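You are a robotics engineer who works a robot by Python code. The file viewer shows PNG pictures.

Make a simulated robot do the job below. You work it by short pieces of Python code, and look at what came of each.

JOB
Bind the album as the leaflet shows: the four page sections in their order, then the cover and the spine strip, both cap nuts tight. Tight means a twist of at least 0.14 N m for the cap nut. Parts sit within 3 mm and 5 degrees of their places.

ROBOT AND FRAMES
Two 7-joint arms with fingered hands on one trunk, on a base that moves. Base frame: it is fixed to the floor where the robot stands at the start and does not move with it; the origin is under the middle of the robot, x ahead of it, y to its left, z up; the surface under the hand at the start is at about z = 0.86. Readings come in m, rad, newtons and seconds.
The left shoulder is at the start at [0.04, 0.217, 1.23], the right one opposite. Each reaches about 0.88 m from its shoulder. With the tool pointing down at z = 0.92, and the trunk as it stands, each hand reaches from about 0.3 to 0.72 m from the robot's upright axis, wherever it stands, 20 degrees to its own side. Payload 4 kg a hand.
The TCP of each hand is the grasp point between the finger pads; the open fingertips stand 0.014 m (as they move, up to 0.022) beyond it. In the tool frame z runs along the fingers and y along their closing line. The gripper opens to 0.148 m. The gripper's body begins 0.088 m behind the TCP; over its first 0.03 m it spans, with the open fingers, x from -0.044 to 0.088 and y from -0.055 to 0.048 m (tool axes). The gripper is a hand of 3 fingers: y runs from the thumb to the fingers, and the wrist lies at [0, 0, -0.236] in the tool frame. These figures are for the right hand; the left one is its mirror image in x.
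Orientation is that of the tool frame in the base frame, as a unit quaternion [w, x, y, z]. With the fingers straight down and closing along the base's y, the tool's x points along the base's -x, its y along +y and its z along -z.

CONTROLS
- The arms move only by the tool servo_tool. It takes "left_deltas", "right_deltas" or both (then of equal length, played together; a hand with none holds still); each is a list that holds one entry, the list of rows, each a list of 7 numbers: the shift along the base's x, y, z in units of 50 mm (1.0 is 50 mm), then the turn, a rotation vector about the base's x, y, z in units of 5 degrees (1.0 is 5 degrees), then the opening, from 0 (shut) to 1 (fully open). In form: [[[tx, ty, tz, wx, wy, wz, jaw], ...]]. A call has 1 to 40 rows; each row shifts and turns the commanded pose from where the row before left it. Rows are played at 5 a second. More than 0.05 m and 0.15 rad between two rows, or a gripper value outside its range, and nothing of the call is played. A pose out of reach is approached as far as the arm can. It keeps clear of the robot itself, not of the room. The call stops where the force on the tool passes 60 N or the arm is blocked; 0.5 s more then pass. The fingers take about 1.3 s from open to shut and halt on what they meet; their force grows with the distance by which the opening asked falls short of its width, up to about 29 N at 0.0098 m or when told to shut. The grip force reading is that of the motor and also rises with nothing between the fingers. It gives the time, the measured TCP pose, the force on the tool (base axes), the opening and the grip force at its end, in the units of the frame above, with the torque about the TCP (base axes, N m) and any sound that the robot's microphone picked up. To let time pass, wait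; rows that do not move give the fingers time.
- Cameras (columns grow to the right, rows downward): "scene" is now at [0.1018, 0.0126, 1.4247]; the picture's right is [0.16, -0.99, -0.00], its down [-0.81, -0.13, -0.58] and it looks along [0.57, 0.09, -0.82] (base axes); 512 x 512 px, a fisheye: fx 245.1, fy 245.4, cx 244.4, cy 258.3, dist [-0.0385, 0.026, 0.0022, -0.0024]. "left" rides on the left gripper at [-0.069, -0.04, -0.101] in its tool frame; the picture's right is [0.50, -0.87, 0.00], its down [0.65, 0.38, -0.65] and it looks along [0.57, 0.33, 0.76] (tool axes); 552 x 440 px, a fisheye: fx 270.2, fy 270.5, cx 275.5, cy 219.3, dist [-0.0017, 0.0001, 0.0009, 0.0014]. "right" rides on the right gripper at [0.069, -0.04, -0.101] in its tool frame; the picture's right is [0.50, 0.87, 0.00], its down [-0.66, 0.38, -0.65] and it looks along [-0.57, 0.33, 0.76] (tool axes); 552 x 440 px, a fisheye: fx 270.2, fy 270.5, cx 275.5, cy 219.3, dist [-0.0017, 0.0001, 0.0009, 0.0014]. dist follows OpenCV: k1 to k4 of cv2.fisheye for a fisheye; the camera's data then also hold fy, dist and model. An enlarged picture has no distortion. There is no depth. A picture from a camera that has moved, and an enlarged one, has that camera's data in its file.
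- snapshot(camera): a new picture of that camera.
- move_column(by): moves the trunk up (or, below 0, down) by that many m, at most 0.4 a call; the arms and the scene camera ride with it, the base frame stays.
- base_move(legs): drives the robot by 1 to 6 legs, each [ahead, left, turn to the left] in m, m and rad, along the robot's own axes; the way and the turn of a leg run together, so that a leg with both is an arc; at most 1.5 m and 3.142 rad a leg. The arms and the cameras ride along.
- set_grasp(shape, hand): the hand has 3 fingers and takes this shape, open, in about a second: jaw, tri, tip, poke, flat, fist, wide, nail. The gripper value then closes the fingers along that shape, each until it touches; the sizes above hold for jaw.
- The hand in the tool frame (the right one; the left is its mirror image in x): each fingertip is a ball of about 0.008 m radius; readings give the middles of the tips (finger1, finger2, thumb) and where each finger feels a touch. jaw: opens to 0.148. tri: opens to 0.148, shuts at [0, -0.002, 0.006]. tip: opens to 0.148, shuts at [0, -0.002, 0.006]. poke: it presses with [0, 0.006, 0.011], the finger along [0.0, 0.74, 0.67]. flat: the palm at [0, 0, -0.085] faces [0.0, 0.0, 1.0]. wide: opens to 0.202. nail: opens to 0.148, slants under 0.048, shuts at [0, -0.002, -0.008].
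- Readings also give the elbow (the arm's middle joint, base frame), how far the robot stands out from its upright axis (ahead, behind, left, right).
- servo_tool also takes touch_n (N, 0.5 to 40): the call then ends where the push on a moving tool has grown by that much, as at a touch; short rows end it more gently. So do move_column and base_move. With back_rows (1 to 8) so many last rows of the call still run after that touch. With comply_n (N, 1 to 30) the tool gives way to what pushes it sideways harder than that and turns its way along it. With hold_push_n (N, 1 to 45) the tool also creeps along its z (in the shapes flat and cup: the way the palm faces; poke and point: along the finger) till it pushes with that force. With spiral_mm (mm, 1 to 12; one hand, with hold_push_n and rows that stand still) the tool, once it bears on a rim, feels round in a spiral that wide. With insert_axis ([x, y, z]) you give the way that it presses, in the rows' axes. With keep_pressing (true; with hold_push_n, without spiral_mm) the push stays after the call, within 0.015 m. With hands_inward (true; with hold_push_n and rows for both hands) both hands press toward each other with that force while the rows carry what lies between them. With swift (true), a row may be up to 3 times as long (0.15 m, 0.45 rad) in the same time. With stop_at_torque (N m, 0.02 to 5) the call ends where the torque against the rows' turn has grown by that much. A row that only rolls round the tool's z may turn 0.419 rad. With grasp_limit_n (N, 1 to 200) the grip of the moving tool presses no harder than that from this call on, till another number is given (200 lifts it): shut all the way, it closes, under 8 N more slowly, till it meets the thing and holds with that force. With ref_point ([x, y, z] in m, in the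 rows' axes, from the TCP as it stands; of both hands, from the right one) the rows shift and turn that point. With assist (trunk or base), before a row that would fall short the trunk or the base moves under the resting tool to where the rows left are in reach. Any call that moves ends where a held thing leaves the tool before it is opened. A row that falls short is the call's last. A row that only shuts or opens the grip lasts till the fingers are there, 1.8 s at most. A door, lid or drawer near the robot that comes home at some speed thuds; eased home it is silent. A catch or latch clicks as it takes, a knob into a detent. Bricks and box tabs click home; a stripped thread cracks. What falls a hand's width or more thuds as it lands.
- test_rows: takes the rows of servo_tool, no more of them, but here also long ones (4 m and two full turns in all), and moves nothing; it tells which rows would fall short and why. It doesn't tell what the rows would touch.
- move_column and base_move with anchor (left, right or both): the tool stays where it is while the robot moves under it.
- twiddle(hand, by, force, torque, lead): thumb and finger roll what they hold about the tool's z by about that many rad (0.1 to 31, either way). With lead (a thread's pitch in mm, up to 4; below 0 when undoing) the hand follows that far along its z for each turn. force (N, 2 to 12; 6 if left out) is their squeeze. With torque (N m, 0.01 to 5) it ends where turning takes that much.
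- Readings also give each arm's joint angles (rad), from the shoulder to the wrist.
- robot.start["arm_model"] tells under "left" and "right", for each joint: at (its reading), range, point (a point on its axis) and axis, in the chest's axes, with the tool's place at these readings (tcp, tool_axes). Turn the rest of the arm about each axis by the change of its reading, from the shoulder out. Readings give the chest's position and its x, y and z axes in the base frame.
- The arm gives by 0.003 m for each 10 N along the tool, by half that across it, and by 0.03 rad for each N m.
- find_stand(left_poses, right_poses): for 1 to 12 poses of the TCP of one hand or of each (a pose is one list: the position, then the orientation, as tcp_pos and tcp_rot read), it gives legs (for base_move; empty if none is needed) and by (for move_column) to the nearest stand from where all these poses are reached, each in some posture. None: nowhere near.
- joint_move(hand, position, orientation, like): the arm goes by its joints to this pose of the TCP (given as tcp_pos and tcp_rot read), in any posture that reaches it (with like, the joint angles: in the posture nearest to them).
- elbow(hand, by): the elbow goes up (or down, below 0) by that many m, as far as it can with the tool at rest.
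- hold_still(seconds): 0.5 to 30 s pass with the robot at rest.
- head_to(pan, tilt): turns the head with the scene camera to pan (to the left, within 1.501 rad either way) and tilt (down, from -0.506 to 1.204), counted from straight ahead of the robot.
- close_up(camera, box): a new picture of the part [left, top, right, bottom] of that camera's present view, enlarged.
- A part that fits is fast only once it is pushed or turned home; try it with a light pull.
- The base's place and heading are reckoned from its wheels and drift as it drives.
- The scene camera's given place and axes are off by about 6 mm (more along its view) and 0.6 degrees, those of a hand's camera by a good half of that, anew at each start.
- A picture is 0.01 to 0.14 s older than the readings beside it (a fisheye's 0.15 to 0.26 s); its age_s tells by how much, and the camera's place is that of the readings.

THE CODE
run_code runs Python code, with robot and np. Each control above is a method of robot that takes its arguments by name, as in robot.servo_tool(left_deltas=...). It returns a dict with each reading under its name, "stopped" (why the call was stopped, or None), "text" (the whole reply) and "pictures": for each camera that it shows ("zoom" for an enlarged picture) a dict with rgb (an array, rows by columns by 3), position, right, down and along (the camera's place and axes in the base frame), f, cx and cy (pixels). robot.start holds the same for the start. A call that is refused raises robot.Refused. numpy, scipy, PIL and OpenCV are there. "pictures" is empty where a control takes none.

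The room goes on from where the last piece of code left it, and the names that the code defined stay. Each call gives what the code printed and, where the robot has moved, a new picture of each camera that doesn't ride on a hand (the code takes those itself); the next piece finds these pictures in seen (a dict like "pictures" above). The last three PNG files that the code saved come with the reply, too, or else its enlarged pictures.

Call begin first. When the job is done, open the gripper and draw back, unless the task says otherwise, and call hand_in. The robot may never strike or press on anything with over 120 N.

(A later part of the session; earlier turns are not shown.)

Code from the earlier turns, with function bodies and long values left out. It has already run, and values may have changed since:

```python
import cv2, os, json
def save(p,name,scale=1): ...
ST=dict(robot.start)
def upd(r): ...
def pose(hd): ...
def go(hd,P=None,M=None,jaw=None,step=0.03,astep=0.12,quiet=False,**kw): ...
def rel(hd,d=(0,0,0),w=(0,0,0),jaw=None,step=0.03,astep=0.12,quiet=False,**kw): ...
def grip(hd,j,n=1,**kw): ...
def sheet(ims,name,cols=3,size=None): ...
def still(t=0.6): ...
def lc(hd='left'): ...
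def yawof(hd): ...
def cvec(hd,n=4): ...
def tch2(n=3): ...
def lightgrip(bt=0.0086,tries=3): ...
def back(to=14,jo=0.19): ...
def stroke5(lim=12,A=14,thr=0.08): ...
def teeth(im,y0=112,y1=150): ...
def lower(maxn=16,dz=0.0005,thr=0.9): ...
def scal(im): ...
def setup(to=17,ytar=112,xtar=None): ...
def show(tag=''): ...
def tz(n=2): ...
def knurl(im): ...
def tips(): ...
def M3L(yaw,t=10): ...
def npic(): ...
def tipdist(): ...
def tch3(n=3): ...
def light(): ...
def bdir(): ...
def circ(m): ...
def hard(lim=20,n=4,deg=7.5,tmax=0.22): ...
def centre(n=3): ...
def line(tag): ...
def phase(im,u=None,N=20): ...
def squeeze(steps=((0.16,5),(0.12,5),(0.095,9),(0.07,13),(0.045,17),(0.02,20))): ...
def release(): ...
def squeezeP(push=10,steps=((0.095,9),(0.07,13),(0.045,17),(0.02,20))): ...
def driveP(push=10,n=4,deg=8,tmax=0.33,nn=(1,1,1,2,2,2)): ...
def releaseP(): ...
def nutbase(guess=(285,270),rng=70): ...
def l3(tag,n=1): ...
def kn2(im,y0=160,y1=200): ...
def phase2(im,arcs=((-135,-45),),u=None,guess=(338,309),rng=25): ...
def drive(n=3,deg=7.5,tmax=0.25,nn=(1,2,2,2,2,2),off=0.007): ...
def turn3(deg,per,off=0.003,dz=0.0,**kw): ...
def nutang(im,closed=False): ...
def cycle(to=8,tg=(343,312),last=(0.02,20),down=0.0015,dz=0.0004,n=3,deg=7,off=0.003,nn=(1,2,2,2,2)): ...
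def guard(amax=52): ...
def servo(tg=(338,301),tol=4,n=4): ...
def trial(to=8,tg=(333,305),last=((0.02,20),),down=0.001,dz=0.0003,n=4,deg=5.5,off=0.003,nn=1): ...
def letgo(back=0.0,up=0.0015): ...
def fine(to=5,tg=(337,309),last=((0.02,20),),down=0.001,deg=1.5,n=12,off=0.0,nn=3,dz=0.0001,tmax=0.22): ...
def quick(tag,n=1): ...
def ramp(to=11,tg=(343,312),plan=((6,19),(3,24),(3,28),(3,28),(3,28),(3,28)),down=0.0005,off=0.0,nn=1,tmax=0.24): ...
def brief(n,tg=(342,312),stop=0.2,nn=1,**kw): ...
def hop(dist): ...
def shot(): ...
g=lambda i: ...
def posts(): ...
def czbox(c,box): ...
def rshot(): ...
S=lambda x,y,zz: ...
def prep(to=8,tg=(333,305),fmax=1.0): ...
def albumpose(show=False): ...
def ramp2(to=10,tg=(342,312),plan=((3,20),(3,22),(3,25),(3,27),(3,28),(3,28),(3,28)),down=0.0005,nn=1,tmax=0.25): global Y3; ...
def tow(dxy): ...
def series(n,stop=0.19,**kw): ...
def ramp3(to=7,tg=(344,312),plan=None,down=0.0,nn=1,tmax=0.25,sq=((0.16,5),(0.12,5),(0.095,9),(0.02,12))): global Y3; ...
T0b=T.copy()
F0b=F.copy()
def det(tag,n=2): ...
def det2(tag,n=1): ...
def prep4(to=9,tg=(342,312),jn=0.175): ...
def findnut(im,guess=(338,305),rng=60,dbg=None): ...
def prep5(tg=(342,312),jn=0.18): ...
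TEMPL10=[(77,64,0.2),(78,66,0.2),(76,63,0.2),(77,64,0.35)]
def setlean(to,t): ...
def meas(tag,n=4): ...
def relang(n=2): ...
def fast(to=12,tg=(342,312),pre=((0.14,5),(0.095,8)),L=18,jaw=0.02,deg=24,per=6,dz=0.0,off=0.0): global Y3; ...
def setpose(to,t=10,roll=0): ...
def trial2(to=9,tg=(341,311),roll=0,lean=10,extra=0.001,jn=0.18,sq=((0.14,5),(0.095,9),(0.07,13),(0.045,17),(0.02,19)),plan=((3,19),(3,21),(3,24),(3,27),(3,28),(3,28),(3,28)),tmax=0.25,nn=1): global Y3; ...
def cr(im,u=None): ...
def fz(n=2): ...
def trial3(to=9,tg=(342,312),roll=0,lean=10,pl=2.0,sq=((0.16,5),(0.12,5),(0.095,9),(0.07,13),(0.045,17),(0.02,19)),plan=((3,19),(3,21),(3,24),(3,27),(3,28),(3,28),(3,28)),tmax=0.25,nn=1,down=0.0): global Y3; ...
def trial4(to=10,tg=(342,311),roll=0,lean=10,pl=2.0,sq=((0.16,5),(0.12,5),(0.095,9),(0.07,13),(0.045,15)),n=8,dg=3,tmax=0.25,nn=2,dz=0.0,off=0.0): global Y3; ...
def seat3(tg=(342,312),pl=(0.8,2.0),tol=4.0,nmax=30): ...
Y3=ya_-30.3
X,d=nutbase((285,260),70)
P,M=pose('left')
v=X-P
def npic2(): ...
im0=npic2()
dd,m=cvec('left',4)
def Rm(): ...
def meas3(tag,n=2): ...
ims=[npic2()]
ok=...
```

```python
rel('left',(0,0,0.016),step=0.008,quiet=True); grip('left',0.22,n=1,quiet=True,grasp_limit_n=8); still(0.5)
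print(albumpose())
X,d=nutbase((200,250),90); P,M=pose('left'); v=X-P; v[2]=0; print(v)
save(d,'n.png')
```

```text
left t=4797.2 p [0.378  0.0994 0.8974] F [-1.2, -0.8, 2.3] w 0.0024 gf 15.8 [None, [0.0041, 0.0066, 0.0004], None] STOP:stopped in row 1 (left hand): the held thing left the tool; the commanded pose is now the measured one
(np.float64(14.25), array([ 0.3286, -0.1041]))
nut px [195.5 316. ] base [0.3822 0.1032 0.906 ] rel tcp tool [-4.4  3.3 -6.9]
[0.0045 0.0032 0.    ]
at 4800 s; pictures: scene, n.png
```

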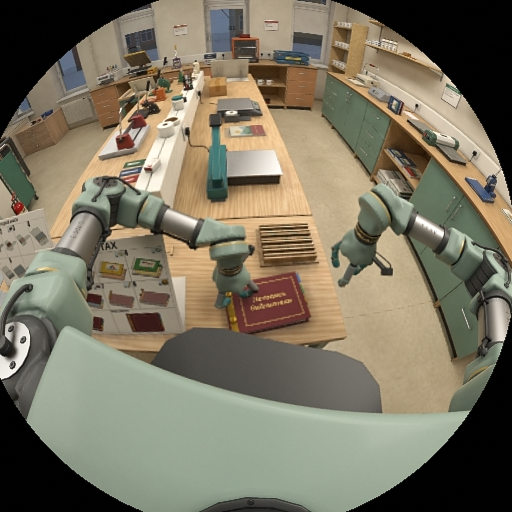

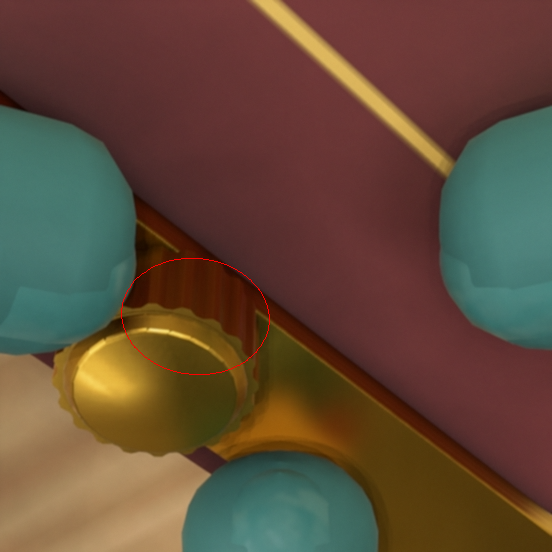

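```python
def ncentre(zh=0.912,guess=(285,245),rng=100):
    rel('left',(0,0,zh-pose('left')[0][2]),step=0.006,quiet=True); still(0.5)
    for k in range(4):
        X,d=nutbase(guess,rng); P,M=pose('left'); v=X-P; v[2]=0
        if np.linalg.norm(v)<0.0009: break
        rel('left',np.clip(v,-0.012,0.012)*0.9,quiet=True); still(0.5); guess=(285,235); rng=50
    return d
d=ncentre(guess=(190,285),rng=70); lc()
save(d,'n.png')
```

```text
nut px [162. 326.] base [0.3766 0.1139 0.906 ] rel tcp tool [ 1.4 14.5  5.2]
nut px [241. 266.] base [0.3763 0.1138 0.906 ] rel tcp tool [0.6 4.7 8.3]
nut px [277.  249.5] base [0.3776 0.1133 0.906 ] rel tcp tool [-1.8 -0.2  5.1]
nut px [280.  258.5] base [0.3765 0.1121 0.906 ] rel tcp tool [ 1.3 -1.5  4.9]
  clear upper/fore/hand [0.133, 0.086, 0.136] elbow [0.3899, 0.372, 1.2558] [1.347, 0.613, -1.948, 2.028, -2.396, 1.436, -0.264]
at 4807 s; pictures: scene, n.png
```

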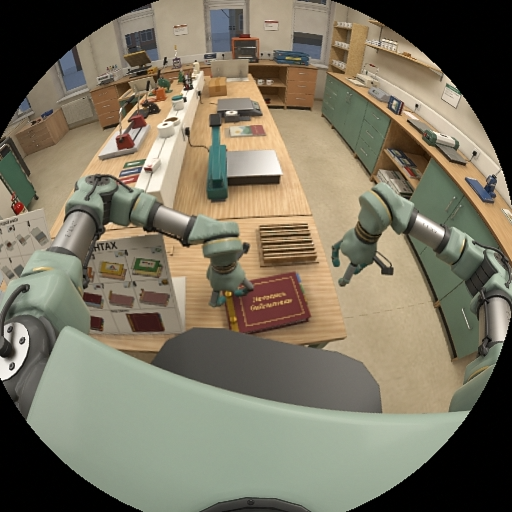

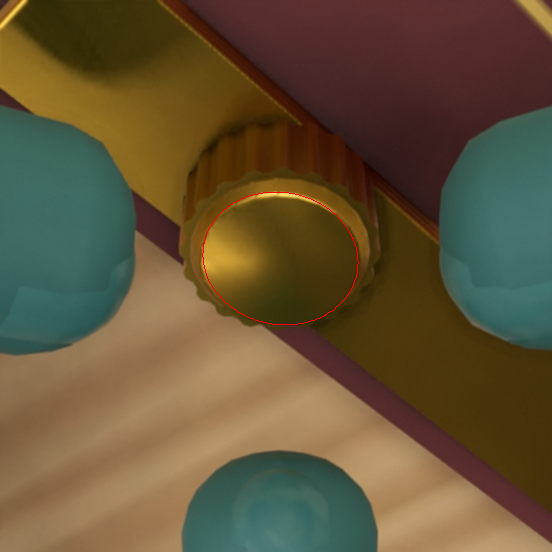

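```python
r=upd(robot.elbow(hand='left',by=0.04)); print(r['stopped']); c=lc()
d=ncentre(guess=(285,245),rng=60); c=lc()
```

```text
None
  clear upper/fore/hand [0.17, 0.101, 0.136] elbow [0.4003, 0.3496, 1.2963] [1.489, 0.553, -2.147, 2.028, -2.295, 1.246, -0.126]
nut px [262.5 255.5] base [0.3762 0.1119 0.906 ] rel tcp tool [ 1.1 -0.1  6. ]
nut px [263.5 248. ] base [0.3786 0.1114 0.906 ] rel tcp tool [-2.5 -1.6  5.1]
nut px [262. 269.] base [0.3768 0.112  0.906 ] rel tcp tool [2.3 0.9 5.7]
nut px [254.5 252.5] base [0.379  0.1117 0.906 ] rel tcp tool [-2.2 -0.3  5.6]
  clear upper/fore/hand [0.171, 0.102, 0.136] elbow [0.3968, 0.3518, 1.295] [1.491, 0.553, -2.143, 2.026, -2.29, 1.248, -0.133]
at 4814 s; pictures: scene, 8967_zoom.png, 8970_zoom.png, 8973_zoom.png
```

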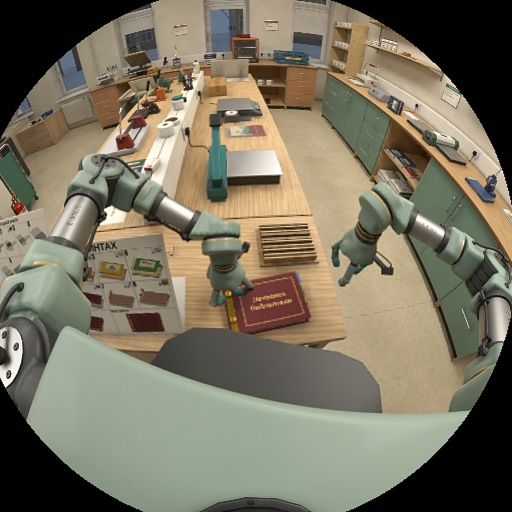

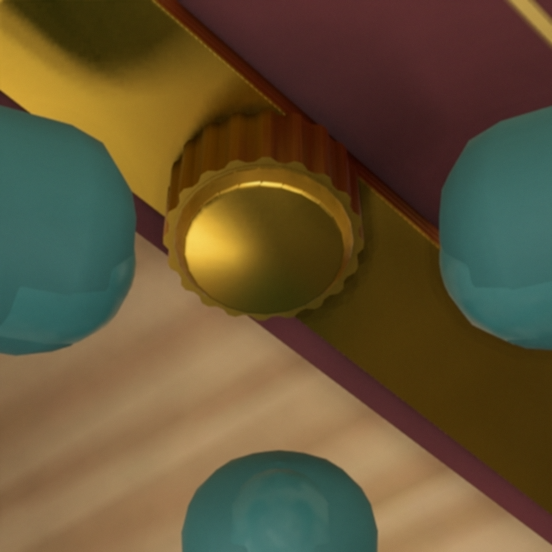

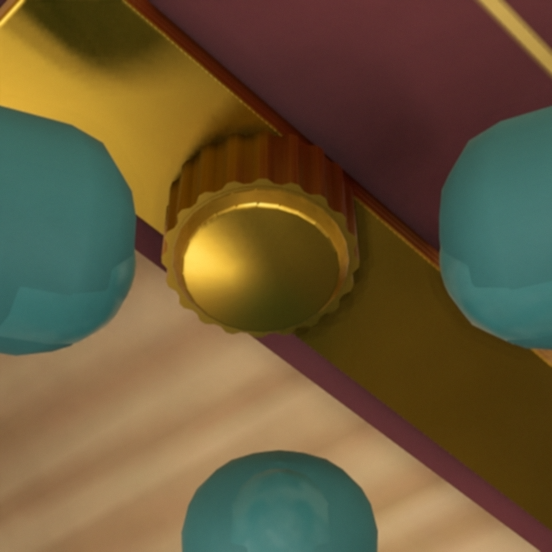

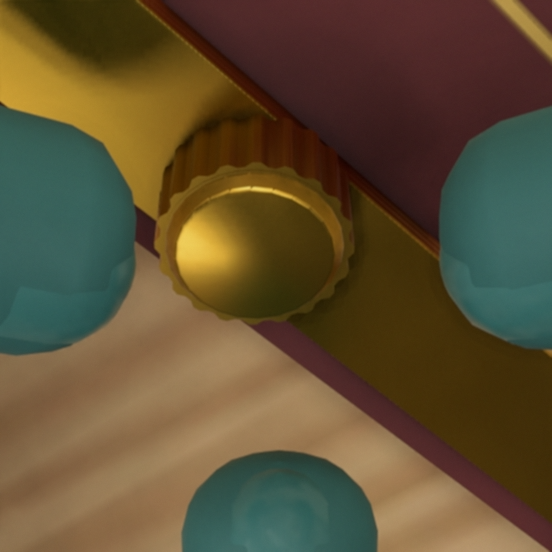

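```python
go('left',np.array([0.3777,0.1118,0.902]),None,step=0.004,touch_n=2,quiet=True,jaw=0.2); still(0.5)
lower(20,dz=0.0005,thr=0.7)
def liftclear(h=0.0008):
    for k in range(6):
        f,tc=fz(1)
        if f<0.35 and (tc is None or all(x is None for x in tc)): break
        rel('left',(0,0,0.0004),quiet=True)
    if h: rel('left',(0,0,h),quiet=True)
liftclear(0.0005)
grip('left',0.15,n=1,quiet=True,grasp_limit_n=4); grip('left',0.11,n=1,quiet=True,grasp_limit_n=5); meas3('5'); dd,m=cvec('left',3)
r=rel('left',(0.003,-0.014,0),step=0.002,quiet=True,touch_n=10); meas3('towed'); lc()
rel('left',(0,0.001,0),quiet=True); grip('left',0.19,n=1,quiet=True); still(0.5); print(albumpose())
grip('left',0.15,n=1,quiet=True,grasp_limit_n=4); grip('left',0.11,n=1,quiet=True,grasp_limit_n=4); meas3('4'); dd,m=cvec('left',3)
save(npic2(),'n.png')
```

```text
touch after 16 [0.3778 0.1102 0.8939] [-0.5  0.5  2.2] [[-0.0163, 0.0099, -0.0004], [0.0166, 0.0064, -0.0013], None]
  5       yaw 15.0 z 0.8955 T 0.006 F [ 0.6  0.4 -0. ] gf 2.4 R [15.9 14.8 16.4] tz [-7.9 -9.3 -7.5] ang [152.  27. -88.] cz [-8.8 -8.4 -8.7]
  centre tool [-0.9 -0.5] R 9.8 z [-8.4 -8.5 -7.9] base [ 0.9 -0.5  0. ] F [0.01, 0.42, 0.37] gf 2.9 p [0.3772 0.1124 0.8956]
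  towed   yaw 15.0 z 0.8960 T -0.009 F [-0.6  3.7  0.6] gf 4.4 R [16.8 16.2 15.5] tz [ -8.9  -9.2 -10. ] ang [146.  33. -92.] cz [-8.7 -9.4 -9.2]
  clear upper/fore/hand [0.158, 0.095, 0.148] elbow [0.4003, 0.338, 1.2787] [1.447, 0.511, -2.135, 1.962, -2.295, 1.237, -0.133]
(np.float64(13.0), array([ 0.3261, -0.115 ]))
  4       yaw 15.0 z 0.8958 T 0.011 F [-0.1  2.   0.3] gf 4.2 R [17.3 15.9 15.7] tz [-8.6 -8.4 -9.6] ang [150.  30. -92.] cz [-8.6 -9.6  nan]
no 3 contacts [[-0.0093, 0.0046, -0.0085], [0.0082, 0.0053, -0.0095], None]
at 4849 s; pictures: scene, n.png
```

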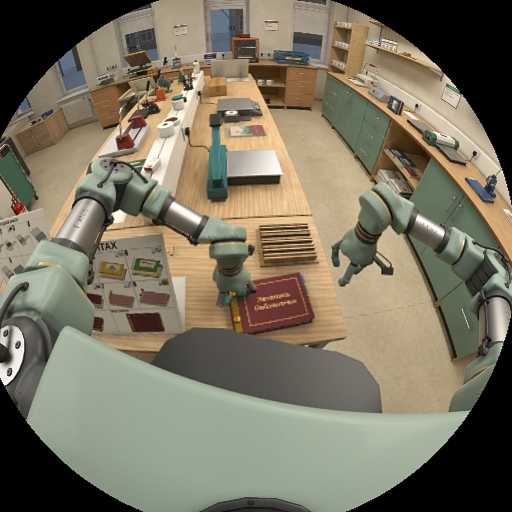

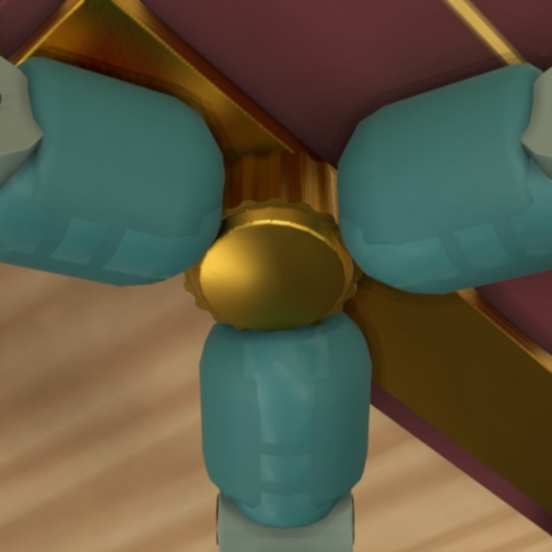

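```python
grip('left',0.17,n=1,quiet=True); rel('left',(0,0.0018,0),quiet=True)
grip('left',0.11,n=1,quiet=True,grasp_limit_n=4); meas3('4'); ims=[npic2()]; ok=True
for j,lim in ((0.085,7),(0.06,10),(0.035,12),(0.0,14),(0.0,16),(0.0,18)):
    grip('left',j,n=1,quiet=True,grasp_limit_n=lim); meas3('%d'%lim,2); ims.append(npic2())
    if Rm()<13.3 or min(t[2] for t in ST['left_fingertips'])<-0.0118: ok=False; break
print(ok); sheet(ims,'n.png',cols=4,size=440)
```

```text
4       yaw 15.0 z 0.8962 T -0.014 F [0.4 0.7 0. ] gf 3.5 R [15.7 15.7 15.9] tz [-9.7 -9.1 -9. ] ang [152.  29. -93.] cz [-8.2 -9.3 -9.4]
  7       yaw 15.0 z 0.8963 T 0.036 F [0.3 1.  0.3] gf 4.6 R [15.7 14.9 16.3] tz [-9.7 -8.9 -9.3] ang [152.  32. -90.] cz [-8.8 -8.7 -8.9]
  10      yaw 15.0 z 0.8950 T 0.006 F [0.4 1.5 0.3] gf 6.9 R [15.7 14.5 14.6] tz [-9.7 -9.5 -8.4] ang [152.  27. -87.] cz [-8.8 -9.4 -8.9]
  12      yaw 15.0 z 0.8949 T 0.011 F [ 0.3  0.8 -0.2] gf 8.8 R [15.7 14.8 14.9] tz [-9.7 -9.4 -9.9] ang [152.  35. -90.] cz [-9.4 -9.  -8.6]
  14      yaw 15.0 z 0.8949 T -0.004 F [ 0.4  1.  -0.1] gf 9.3 R [15.7 14.5 14.9] tz [-9.7 -9.6 -9.9] ang [152.  33. -90.] cz [-9.  -9.2 -9. ]
  16      yaw 15.0 z 0.8949 T 0.016 F [0.3 1.  0. ] gf 11.1 R [14.2 14.5 14.9] tz [-9.  -9.6 -9.9] ang [148.  33. -90.] cz [-9.2 -8.2 -8.4]
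  18      yaw 15.0 z 0.8949 T 0.031 F [0.1 1.1 0.2] gf 12.7 R [14.2 14.5 15.4] tz [-9.  -9.6 -8.3] ang [148.  33. -91.] cz [-8.4 -7.8 -9.9]
True
at 4861 s; pictures: scene, n.png
```

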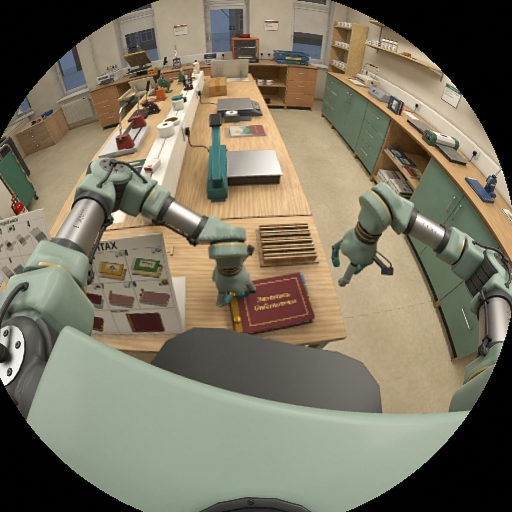

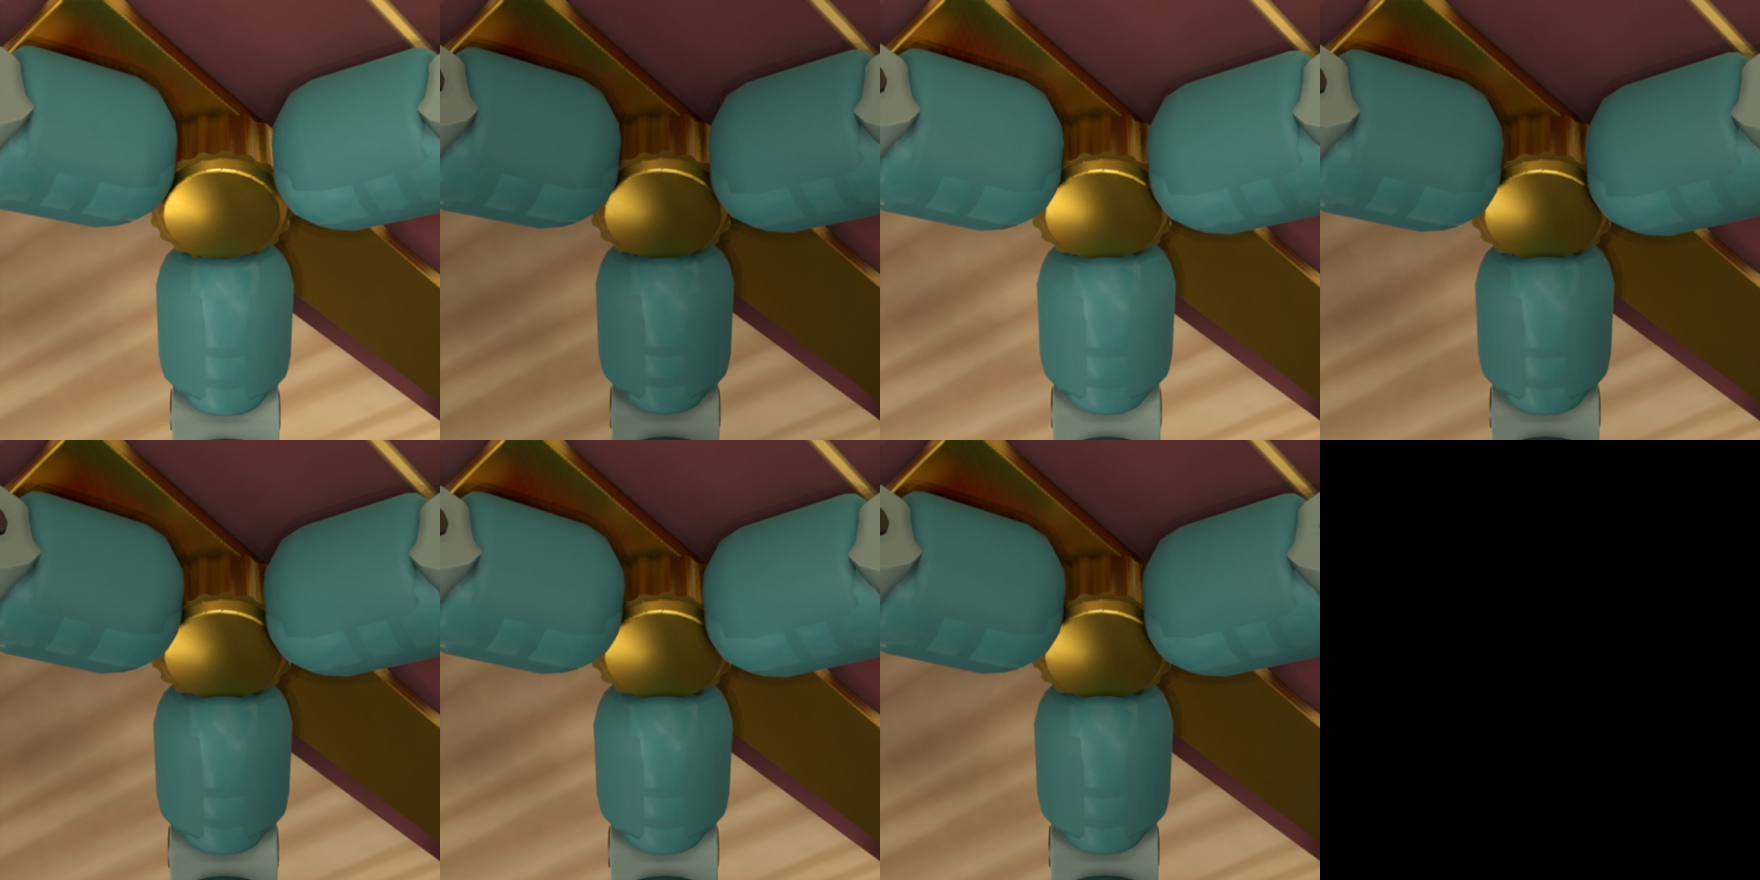

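```python
ims=[npic2()]; out=[]
def okgrip(): return Rm()>13.0 and min(t[2] for t in ST['left_fingertips'])>-0.0122
for k in range(6):
    r=rel('left',w=(0,0,-4),astep=0.04,quiet=True); t,F=meas3('turn',3); ims.append(npic2()); out.append(t)
    if r['stopped'] or not okgrip() or t>0.23 or np.hypot(F[0],F[1])>5: break
sheet(ims,'n.png',cols=4,size=440); lc()
```

```text
turn    yaw 11.0 z 0.8949 T 0.079 F [-0.5  1.4  0.8] gf 18.3 R [14.2 14.6 15.4] tz [-9.  -8.1 -8.3] ang [148.  27. -91.] cz [-5.9 -4.7 -6.7]
  turn    yaw 7.1 z 0.8950 T 0.163 F [-0.5  0.5  1.2] gf 18.5 R [15.9 14.6 15.4] tz [-8.5 -8.1 -8.3] ang [143.  27. -91.] cz [-5.1 -4.7 -7. ]
  turn    yaw 3.3 z 0.8950 T 0.213 F [-1.3 -0.2  0.5] gf 18.3 R [14.7 14.6 15.4] tz [-8.6 -8.1 -8.3] ang [147.  27. -91.] cz [-5.3 -5.8 -7.1]
  turn    yaw -0.7 z 0.8959 T 0.156 F [-0.5  1.3  0.9] gf 18.0 R [14.7 14.9 15.4] tz [-8.6 -8.6 -8.3] ang [147.  43. -91.] cz [-6.  -5.1 -6.9]
  turn    yaw -5.1 z 0.8950 T 0.016 F [-0.3  1.6  1.3] gf 12.3 R [14.9 15.3 15.4] tz [-8.7 -9.  -8.3] ang [154.  33. -91.] cz [-5.5 -5.3 -6.3]
  turn    yaw -9.0 z 0.8949 T -0.021 F [2.5 0.9 0.8] gf 17.6 R [15.1 15.3 15.4] tz [ -8.8  -9.  -10.2] ang [152.  33. -91.] cz [-5.9 -6.  -5.9]
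  clear upper/fore/hand [0.172, 0.101, 0.148] elbow [0.4087, 0.3258, 1.3004] [1.504, 0.482, -2.217, 1.963, -2.248, 1.152, -0.497]
at 4875 s; pictures: scene, n.png
```

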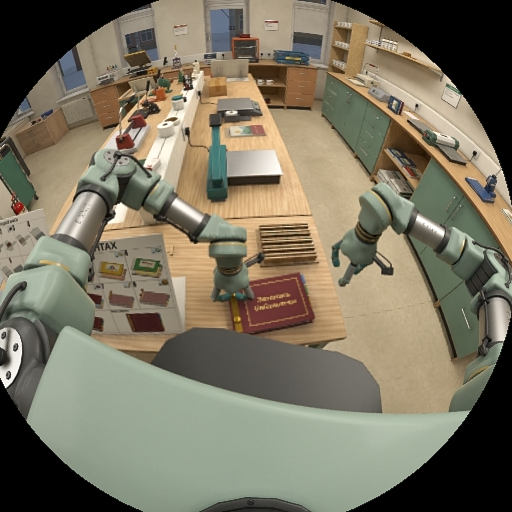

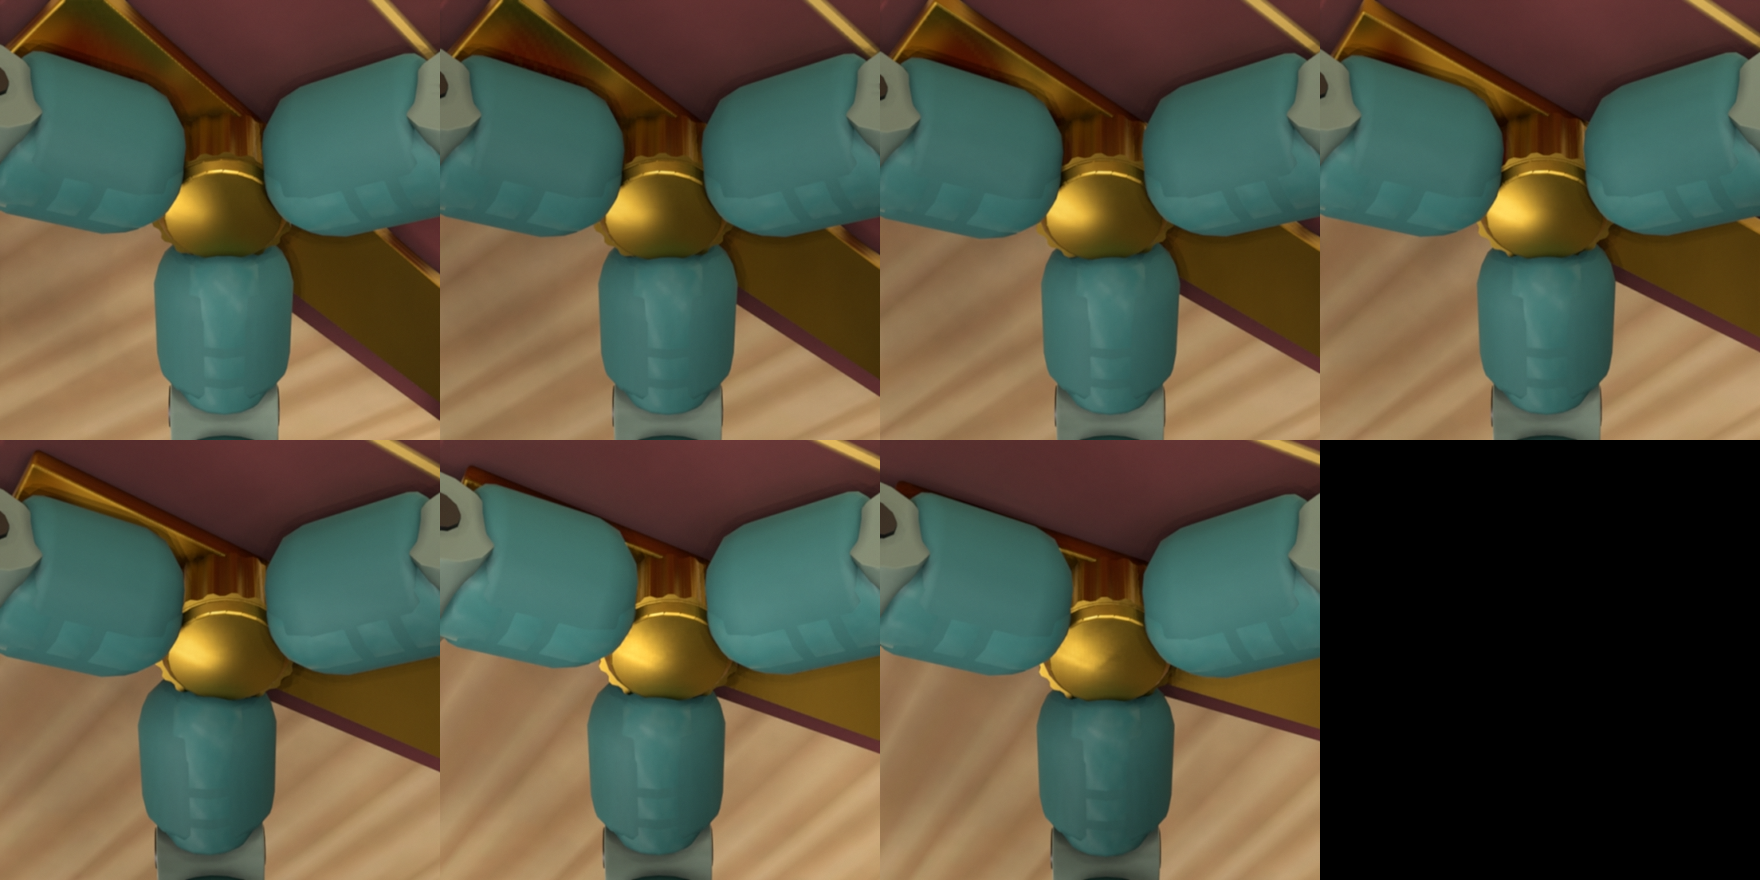

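```python
IMS=list(ims)
grip('left',0.2,n=1,quiet=True); still(0.5); aft=npic2(); print(albumpose(),yawof('left'))
def top(im): return cv2.resize(im[180:240,215:345],(910,420//2*1),interpolation=cv2.INTER_CUBIC)
print(IMS[0].shape)
rows=[top(i) for i in IMS+[aft]]
save(np.hstack([np.vstack(rows[:4]),np.vstack(rows[4:])]),'n.png'); save(aft,'a.png')
```

```text
(np.float64(12.75), array([ 0.3256, -0.1151])) -25.181803719532876
(552, 552, 3)
at 4877 s; pictures: scene, n.png, a.png
```

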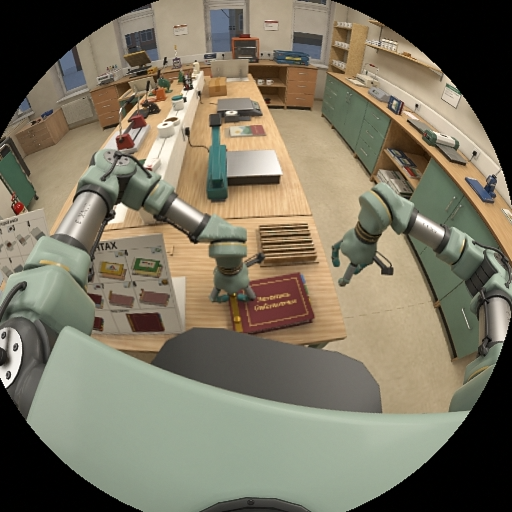

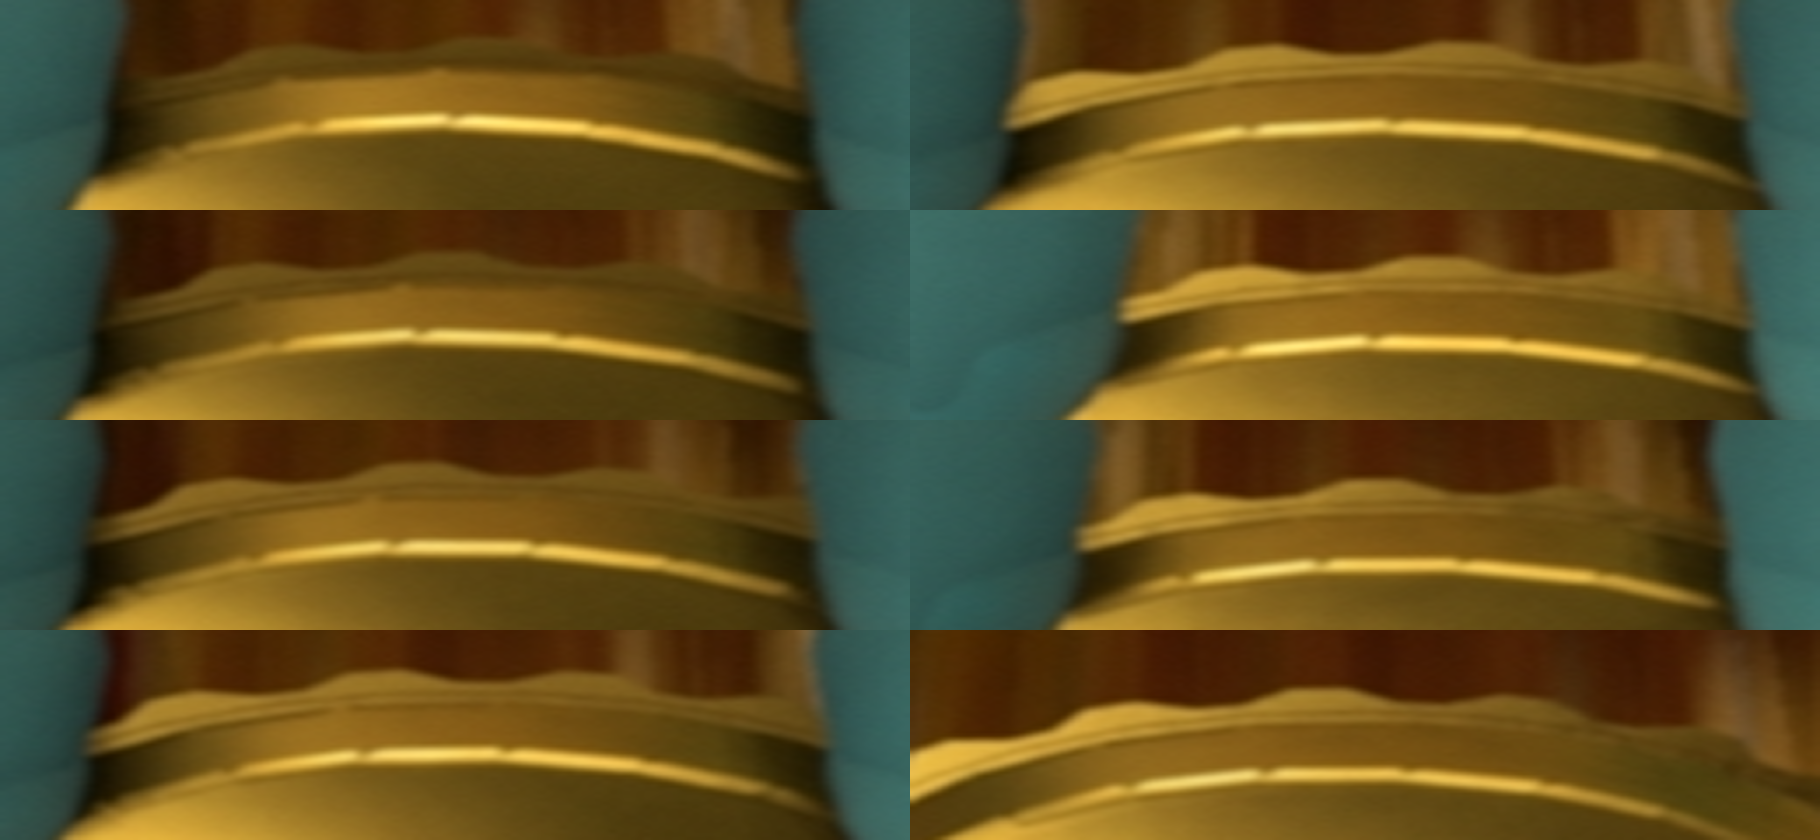

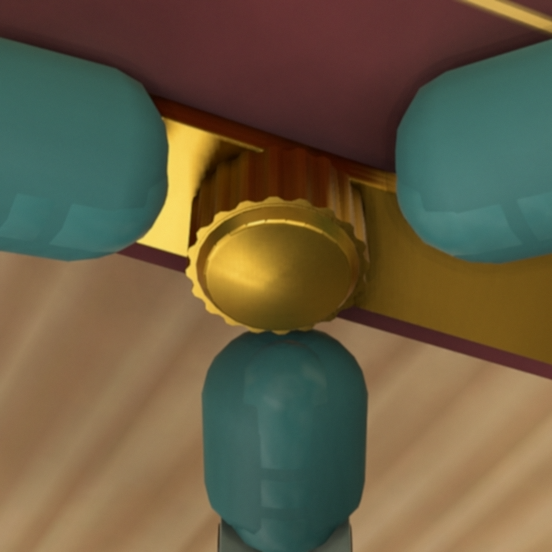

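```python
z0=pose('left')[0][2]; n=0
for k in range(10):
    f,tc=fz(1)
    if f>0.6 and tc is not None: break
    rel('left',(0,0,-0.0003),quiet=True); n+=1
print('clearance steps',n,z0,pose('left')[0][2],f,tc)
rel('left',(0,0,0.0003*n+0.0007),quiet=True)
rel('left',w=(0,0,Y3+32-yawof('left')),astep=0.1,quiet=True); c=lc()
grip('left',0.15,n=1,quiet=True,grasp_limit_n=4); grip('left',0.11,n=1,quiet=True,grasp_limit_n=4); meas3('4'); dd,m=cvec('left',3)
save(npic2(),'n.png')
```

```text
clearance steps 7 0.8956 0.8942 2.2591666666666668 [[-0.0157, 0.0095, -0.0007], None, None]
  clear upper/fore/hand [0.146, 0.089, 0.148] elbow [0.3989, 0.3442, 1.2729] [1.41, 0.532, -2.077, 1.965, -2.328, 1.3, 0.115]
  4       yaw 31.6 z 0.8971 T 0.016 F [-2.7  0.6  0. ] gf 3.8 R [15.2 18.7 15.9] tz [-9.9 -8.2 -8.8] ang [147.  29. -93.] cz [-8.  -8.1 -7.9]
  centre tool [1.9 0.9] R 9.6 z [-8.3 -8.1 -8.4] base [-2.   0.4  0. ] F [-2.1, 0.4, 0.21] gf 3.8 p [0.3793 0.101  0.8971]
at 4890 s; pictures: scene, n.png
```

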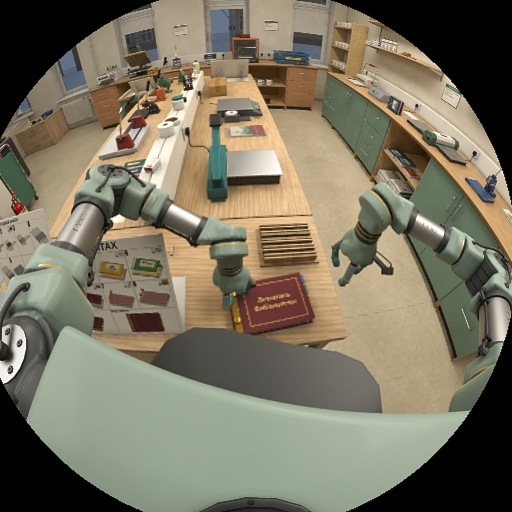

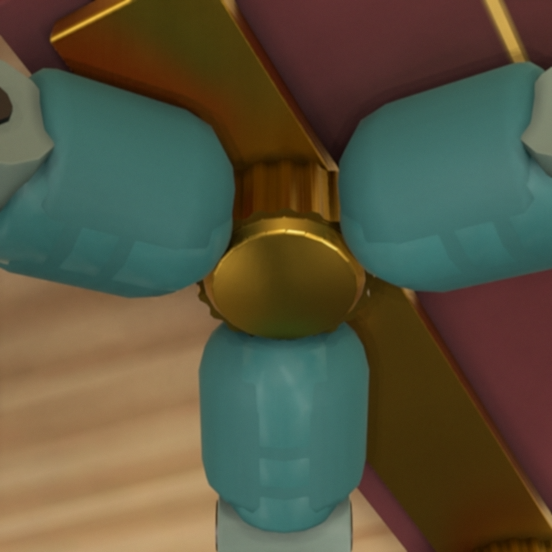

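```python
grip('left',0.17,n=1,quiet=True); rel('left',dd*0.8+np.array([0,0,-0.0008]),quiet=True)
def nsq(steps=((0.11,4),(0.085,7),(0.06,10),(0.035,12),(0.0,14),(0.0,16),(0.0,18))):
    for j,lim in steps:
        r=grip('left',j,n=1,quiet=True,grasp_limit_n=lim)
        if lim in (4,12) or lim==steps[-1][1]: meas3('%d'%lim,2)
        if not okgrip() or r['stopped']: meas3('bad',1); return False
    return True
def nturn(n=6,dg=4,tmax=0.26,lims=None):
    ims=[npic2()]; out=[]
    for k in range(n):
        kw={} if lims is None else dict(grasp_limit_n=lims[min(k,len(lims)-1)])
        r=rel('left',w=(0,0,-dg),astep=0.04,quiet=True,**kw); t,F=meas3('T0 %.2f'%ST['left_wrist_torque'][2],3); ims.append(npic2()); out.append(t)
        if r['stopped'] or not okgrip() or t>tmax or np.hypot(F[0],F[1])>5 or (max(out)>0.1 and t<0.05): break
    return ims,out
bef=npic2(); ims=[]
if nsq(): ims,out=nturn(6,3)
grip('left',0.2,n=1,quiet=True); still(0.5); aft=npic2(); print(albumpose())
sheet([bef]+ims+[aft],'n.png',cols=5,size=360); lc()
```

```text
4       yaw 31.6 z 0.8956 T -0.004 F [-0.8 -0.   0.2] gf 2.5 R [16.3 18.1 16.9] tz [-10.5  -8.8  -9.3] ang [152.  30. -91.] cz [-8.8 -8.6 -9.1]
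  12      yaw 31.6 z 0.8957 T 0.016 F [-0.3 -0.2  0.8] gf 8.8 R [15.1 16.7 15.5] tz [-10.   -8.9  -8.7] ang [153.  32. -93.] cz [-8.4 -8.1 -8. ]
  18      yaw 31.6 z 0.8957 T 0.031 F [-0.1 -0.5  0.5] gf 12.3 R [14.3 16.7 15.5] tz [-10.   -8.9  -8.7] ang [147.  32. -93.] cz [-6.9 -8.6 -7.1]
  T0 0.03 yaw 29.0 z 0.8957 T 0.049 F [-0.5  1.1  1.1] gf 12.6 R [14.3 16.7 15.5] tz [-10.   -8.9  -8.7] ang [147.  32. -93.] cz [-6.  -6.6 -7.8]
  T0 0.03 yaw 25.9 z 0.8958 T 0.019 F [-0.8  0.6  1. ] gf 12.9 R [14.3 16.7 15.5] tz [-10.   -8.9  -8.7] ang [147.  32. -93.] cz [-6.1 -7.  -8.2]
  T0 0.05 yaw 23.0 z 0.8960 T 0.053 F [-1.2 -1.1  0.9] gf 13.0 R [14.3 16.7 15.5] tz [-10.   -8.9  -8.7] ang [147.  32. -93.] cz [-6.1 -6.7 -7. ]
  T0 0.04 yaw 20.1 z 0.8958 T 0.066 F [-0.9 -1.7  0.7] gf 18.1 R [14.3 15.4 15.5] tz [-10.   -8.5  -8.7] ang [147.  33. -93.] cz [-5.3 -4.8 -6.1]
  T0 0.09 yaw 17.1 z 0.8959 T 0.076 F [-0.6 -1.7  0.8] gf 17.9 R [14.3 15.4 15.5] tz [-10.   -8.5  -8.7] ang [147.  33. -93.] cz [-5.2 -5.9 -6.3]
  T0 0.13 yaw 13.8 z 0.8961 T 0.186 F [-0.2 -1.1  0.8] gf 18.4 R [14.3 15.2 15.5] tz [-9.8 -9.8 -8.7] ang [150.  33. -93.] cz [-4.9 -6.2 -5.1]
(np.float64(13.25), array([ 0.3253, -0.1156]))
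  clear upper/fore/hand [0.157, 0.093, 0.146] elbow [0.4014, 0.339, 1.2842] [1.45, 0.517, -2.138, 1.972, -2.3, 1.236, -0.152]
at 4914 s; pictures: scene, n.png
```

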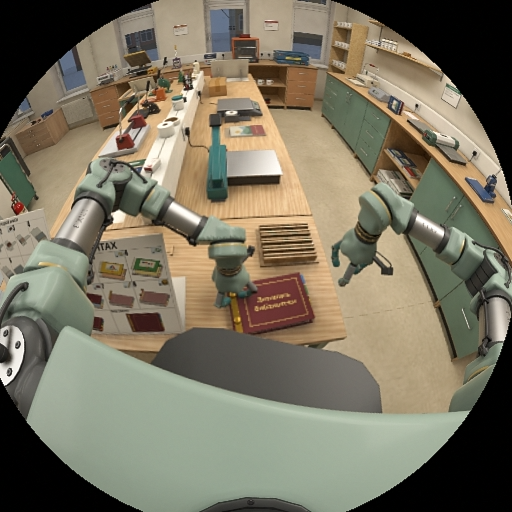

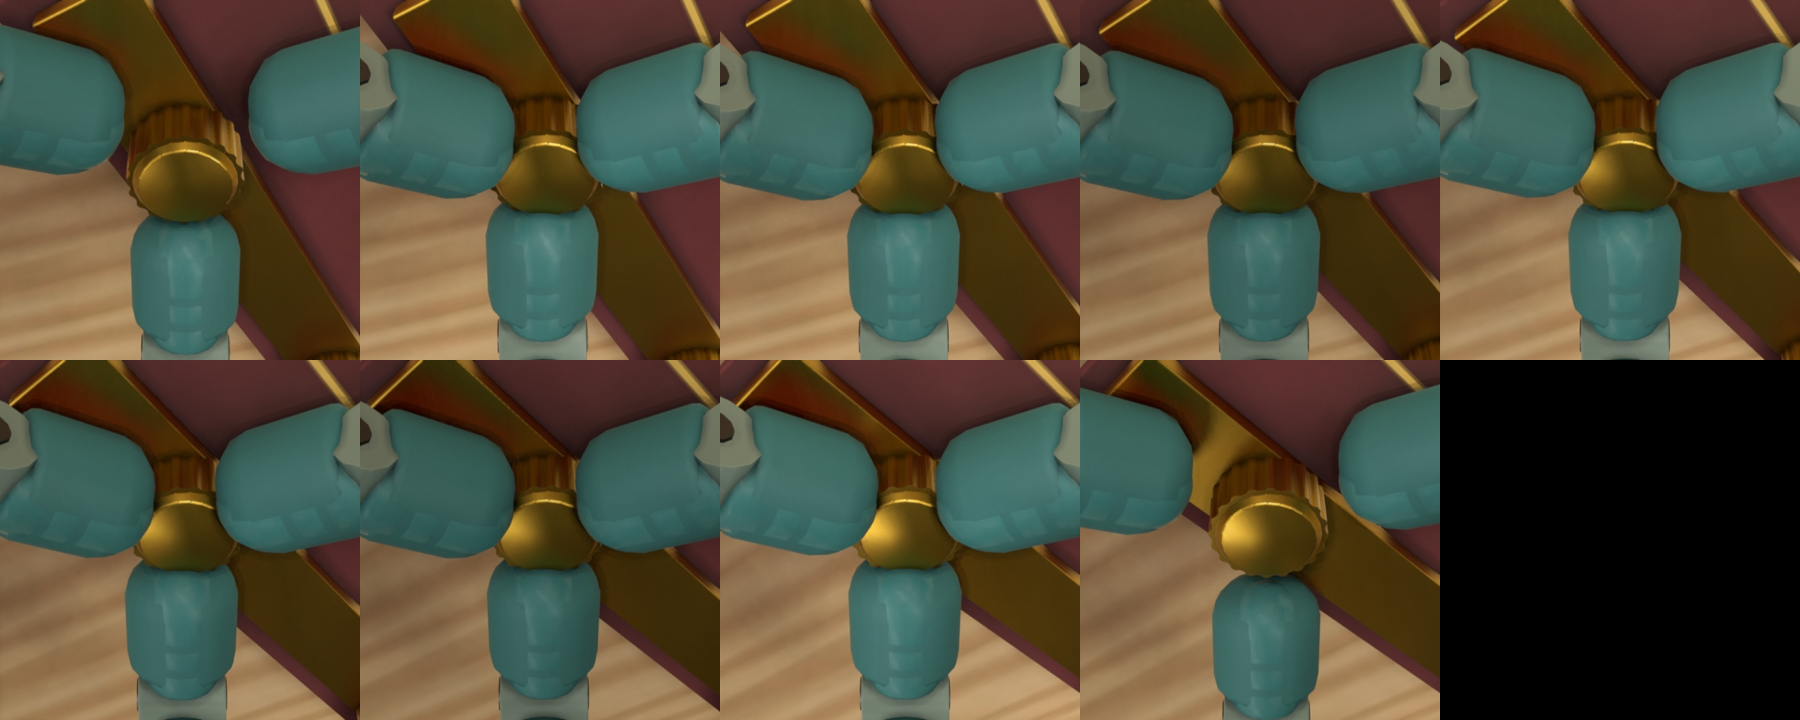

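```python
IMS2=list(ims)
def top(im): return cv2.resize(im[185:245,215:345],(910,210),interpolation=cv2.INTER_CUBIC)
rows=[top(i) for i in IMS2+[aft]]
save(np.hstack([np.vstack(rows[:4]),np.vstack(rows[4:])]),'n.png')
```

```text
at 4914 s; pictures: n.png
```

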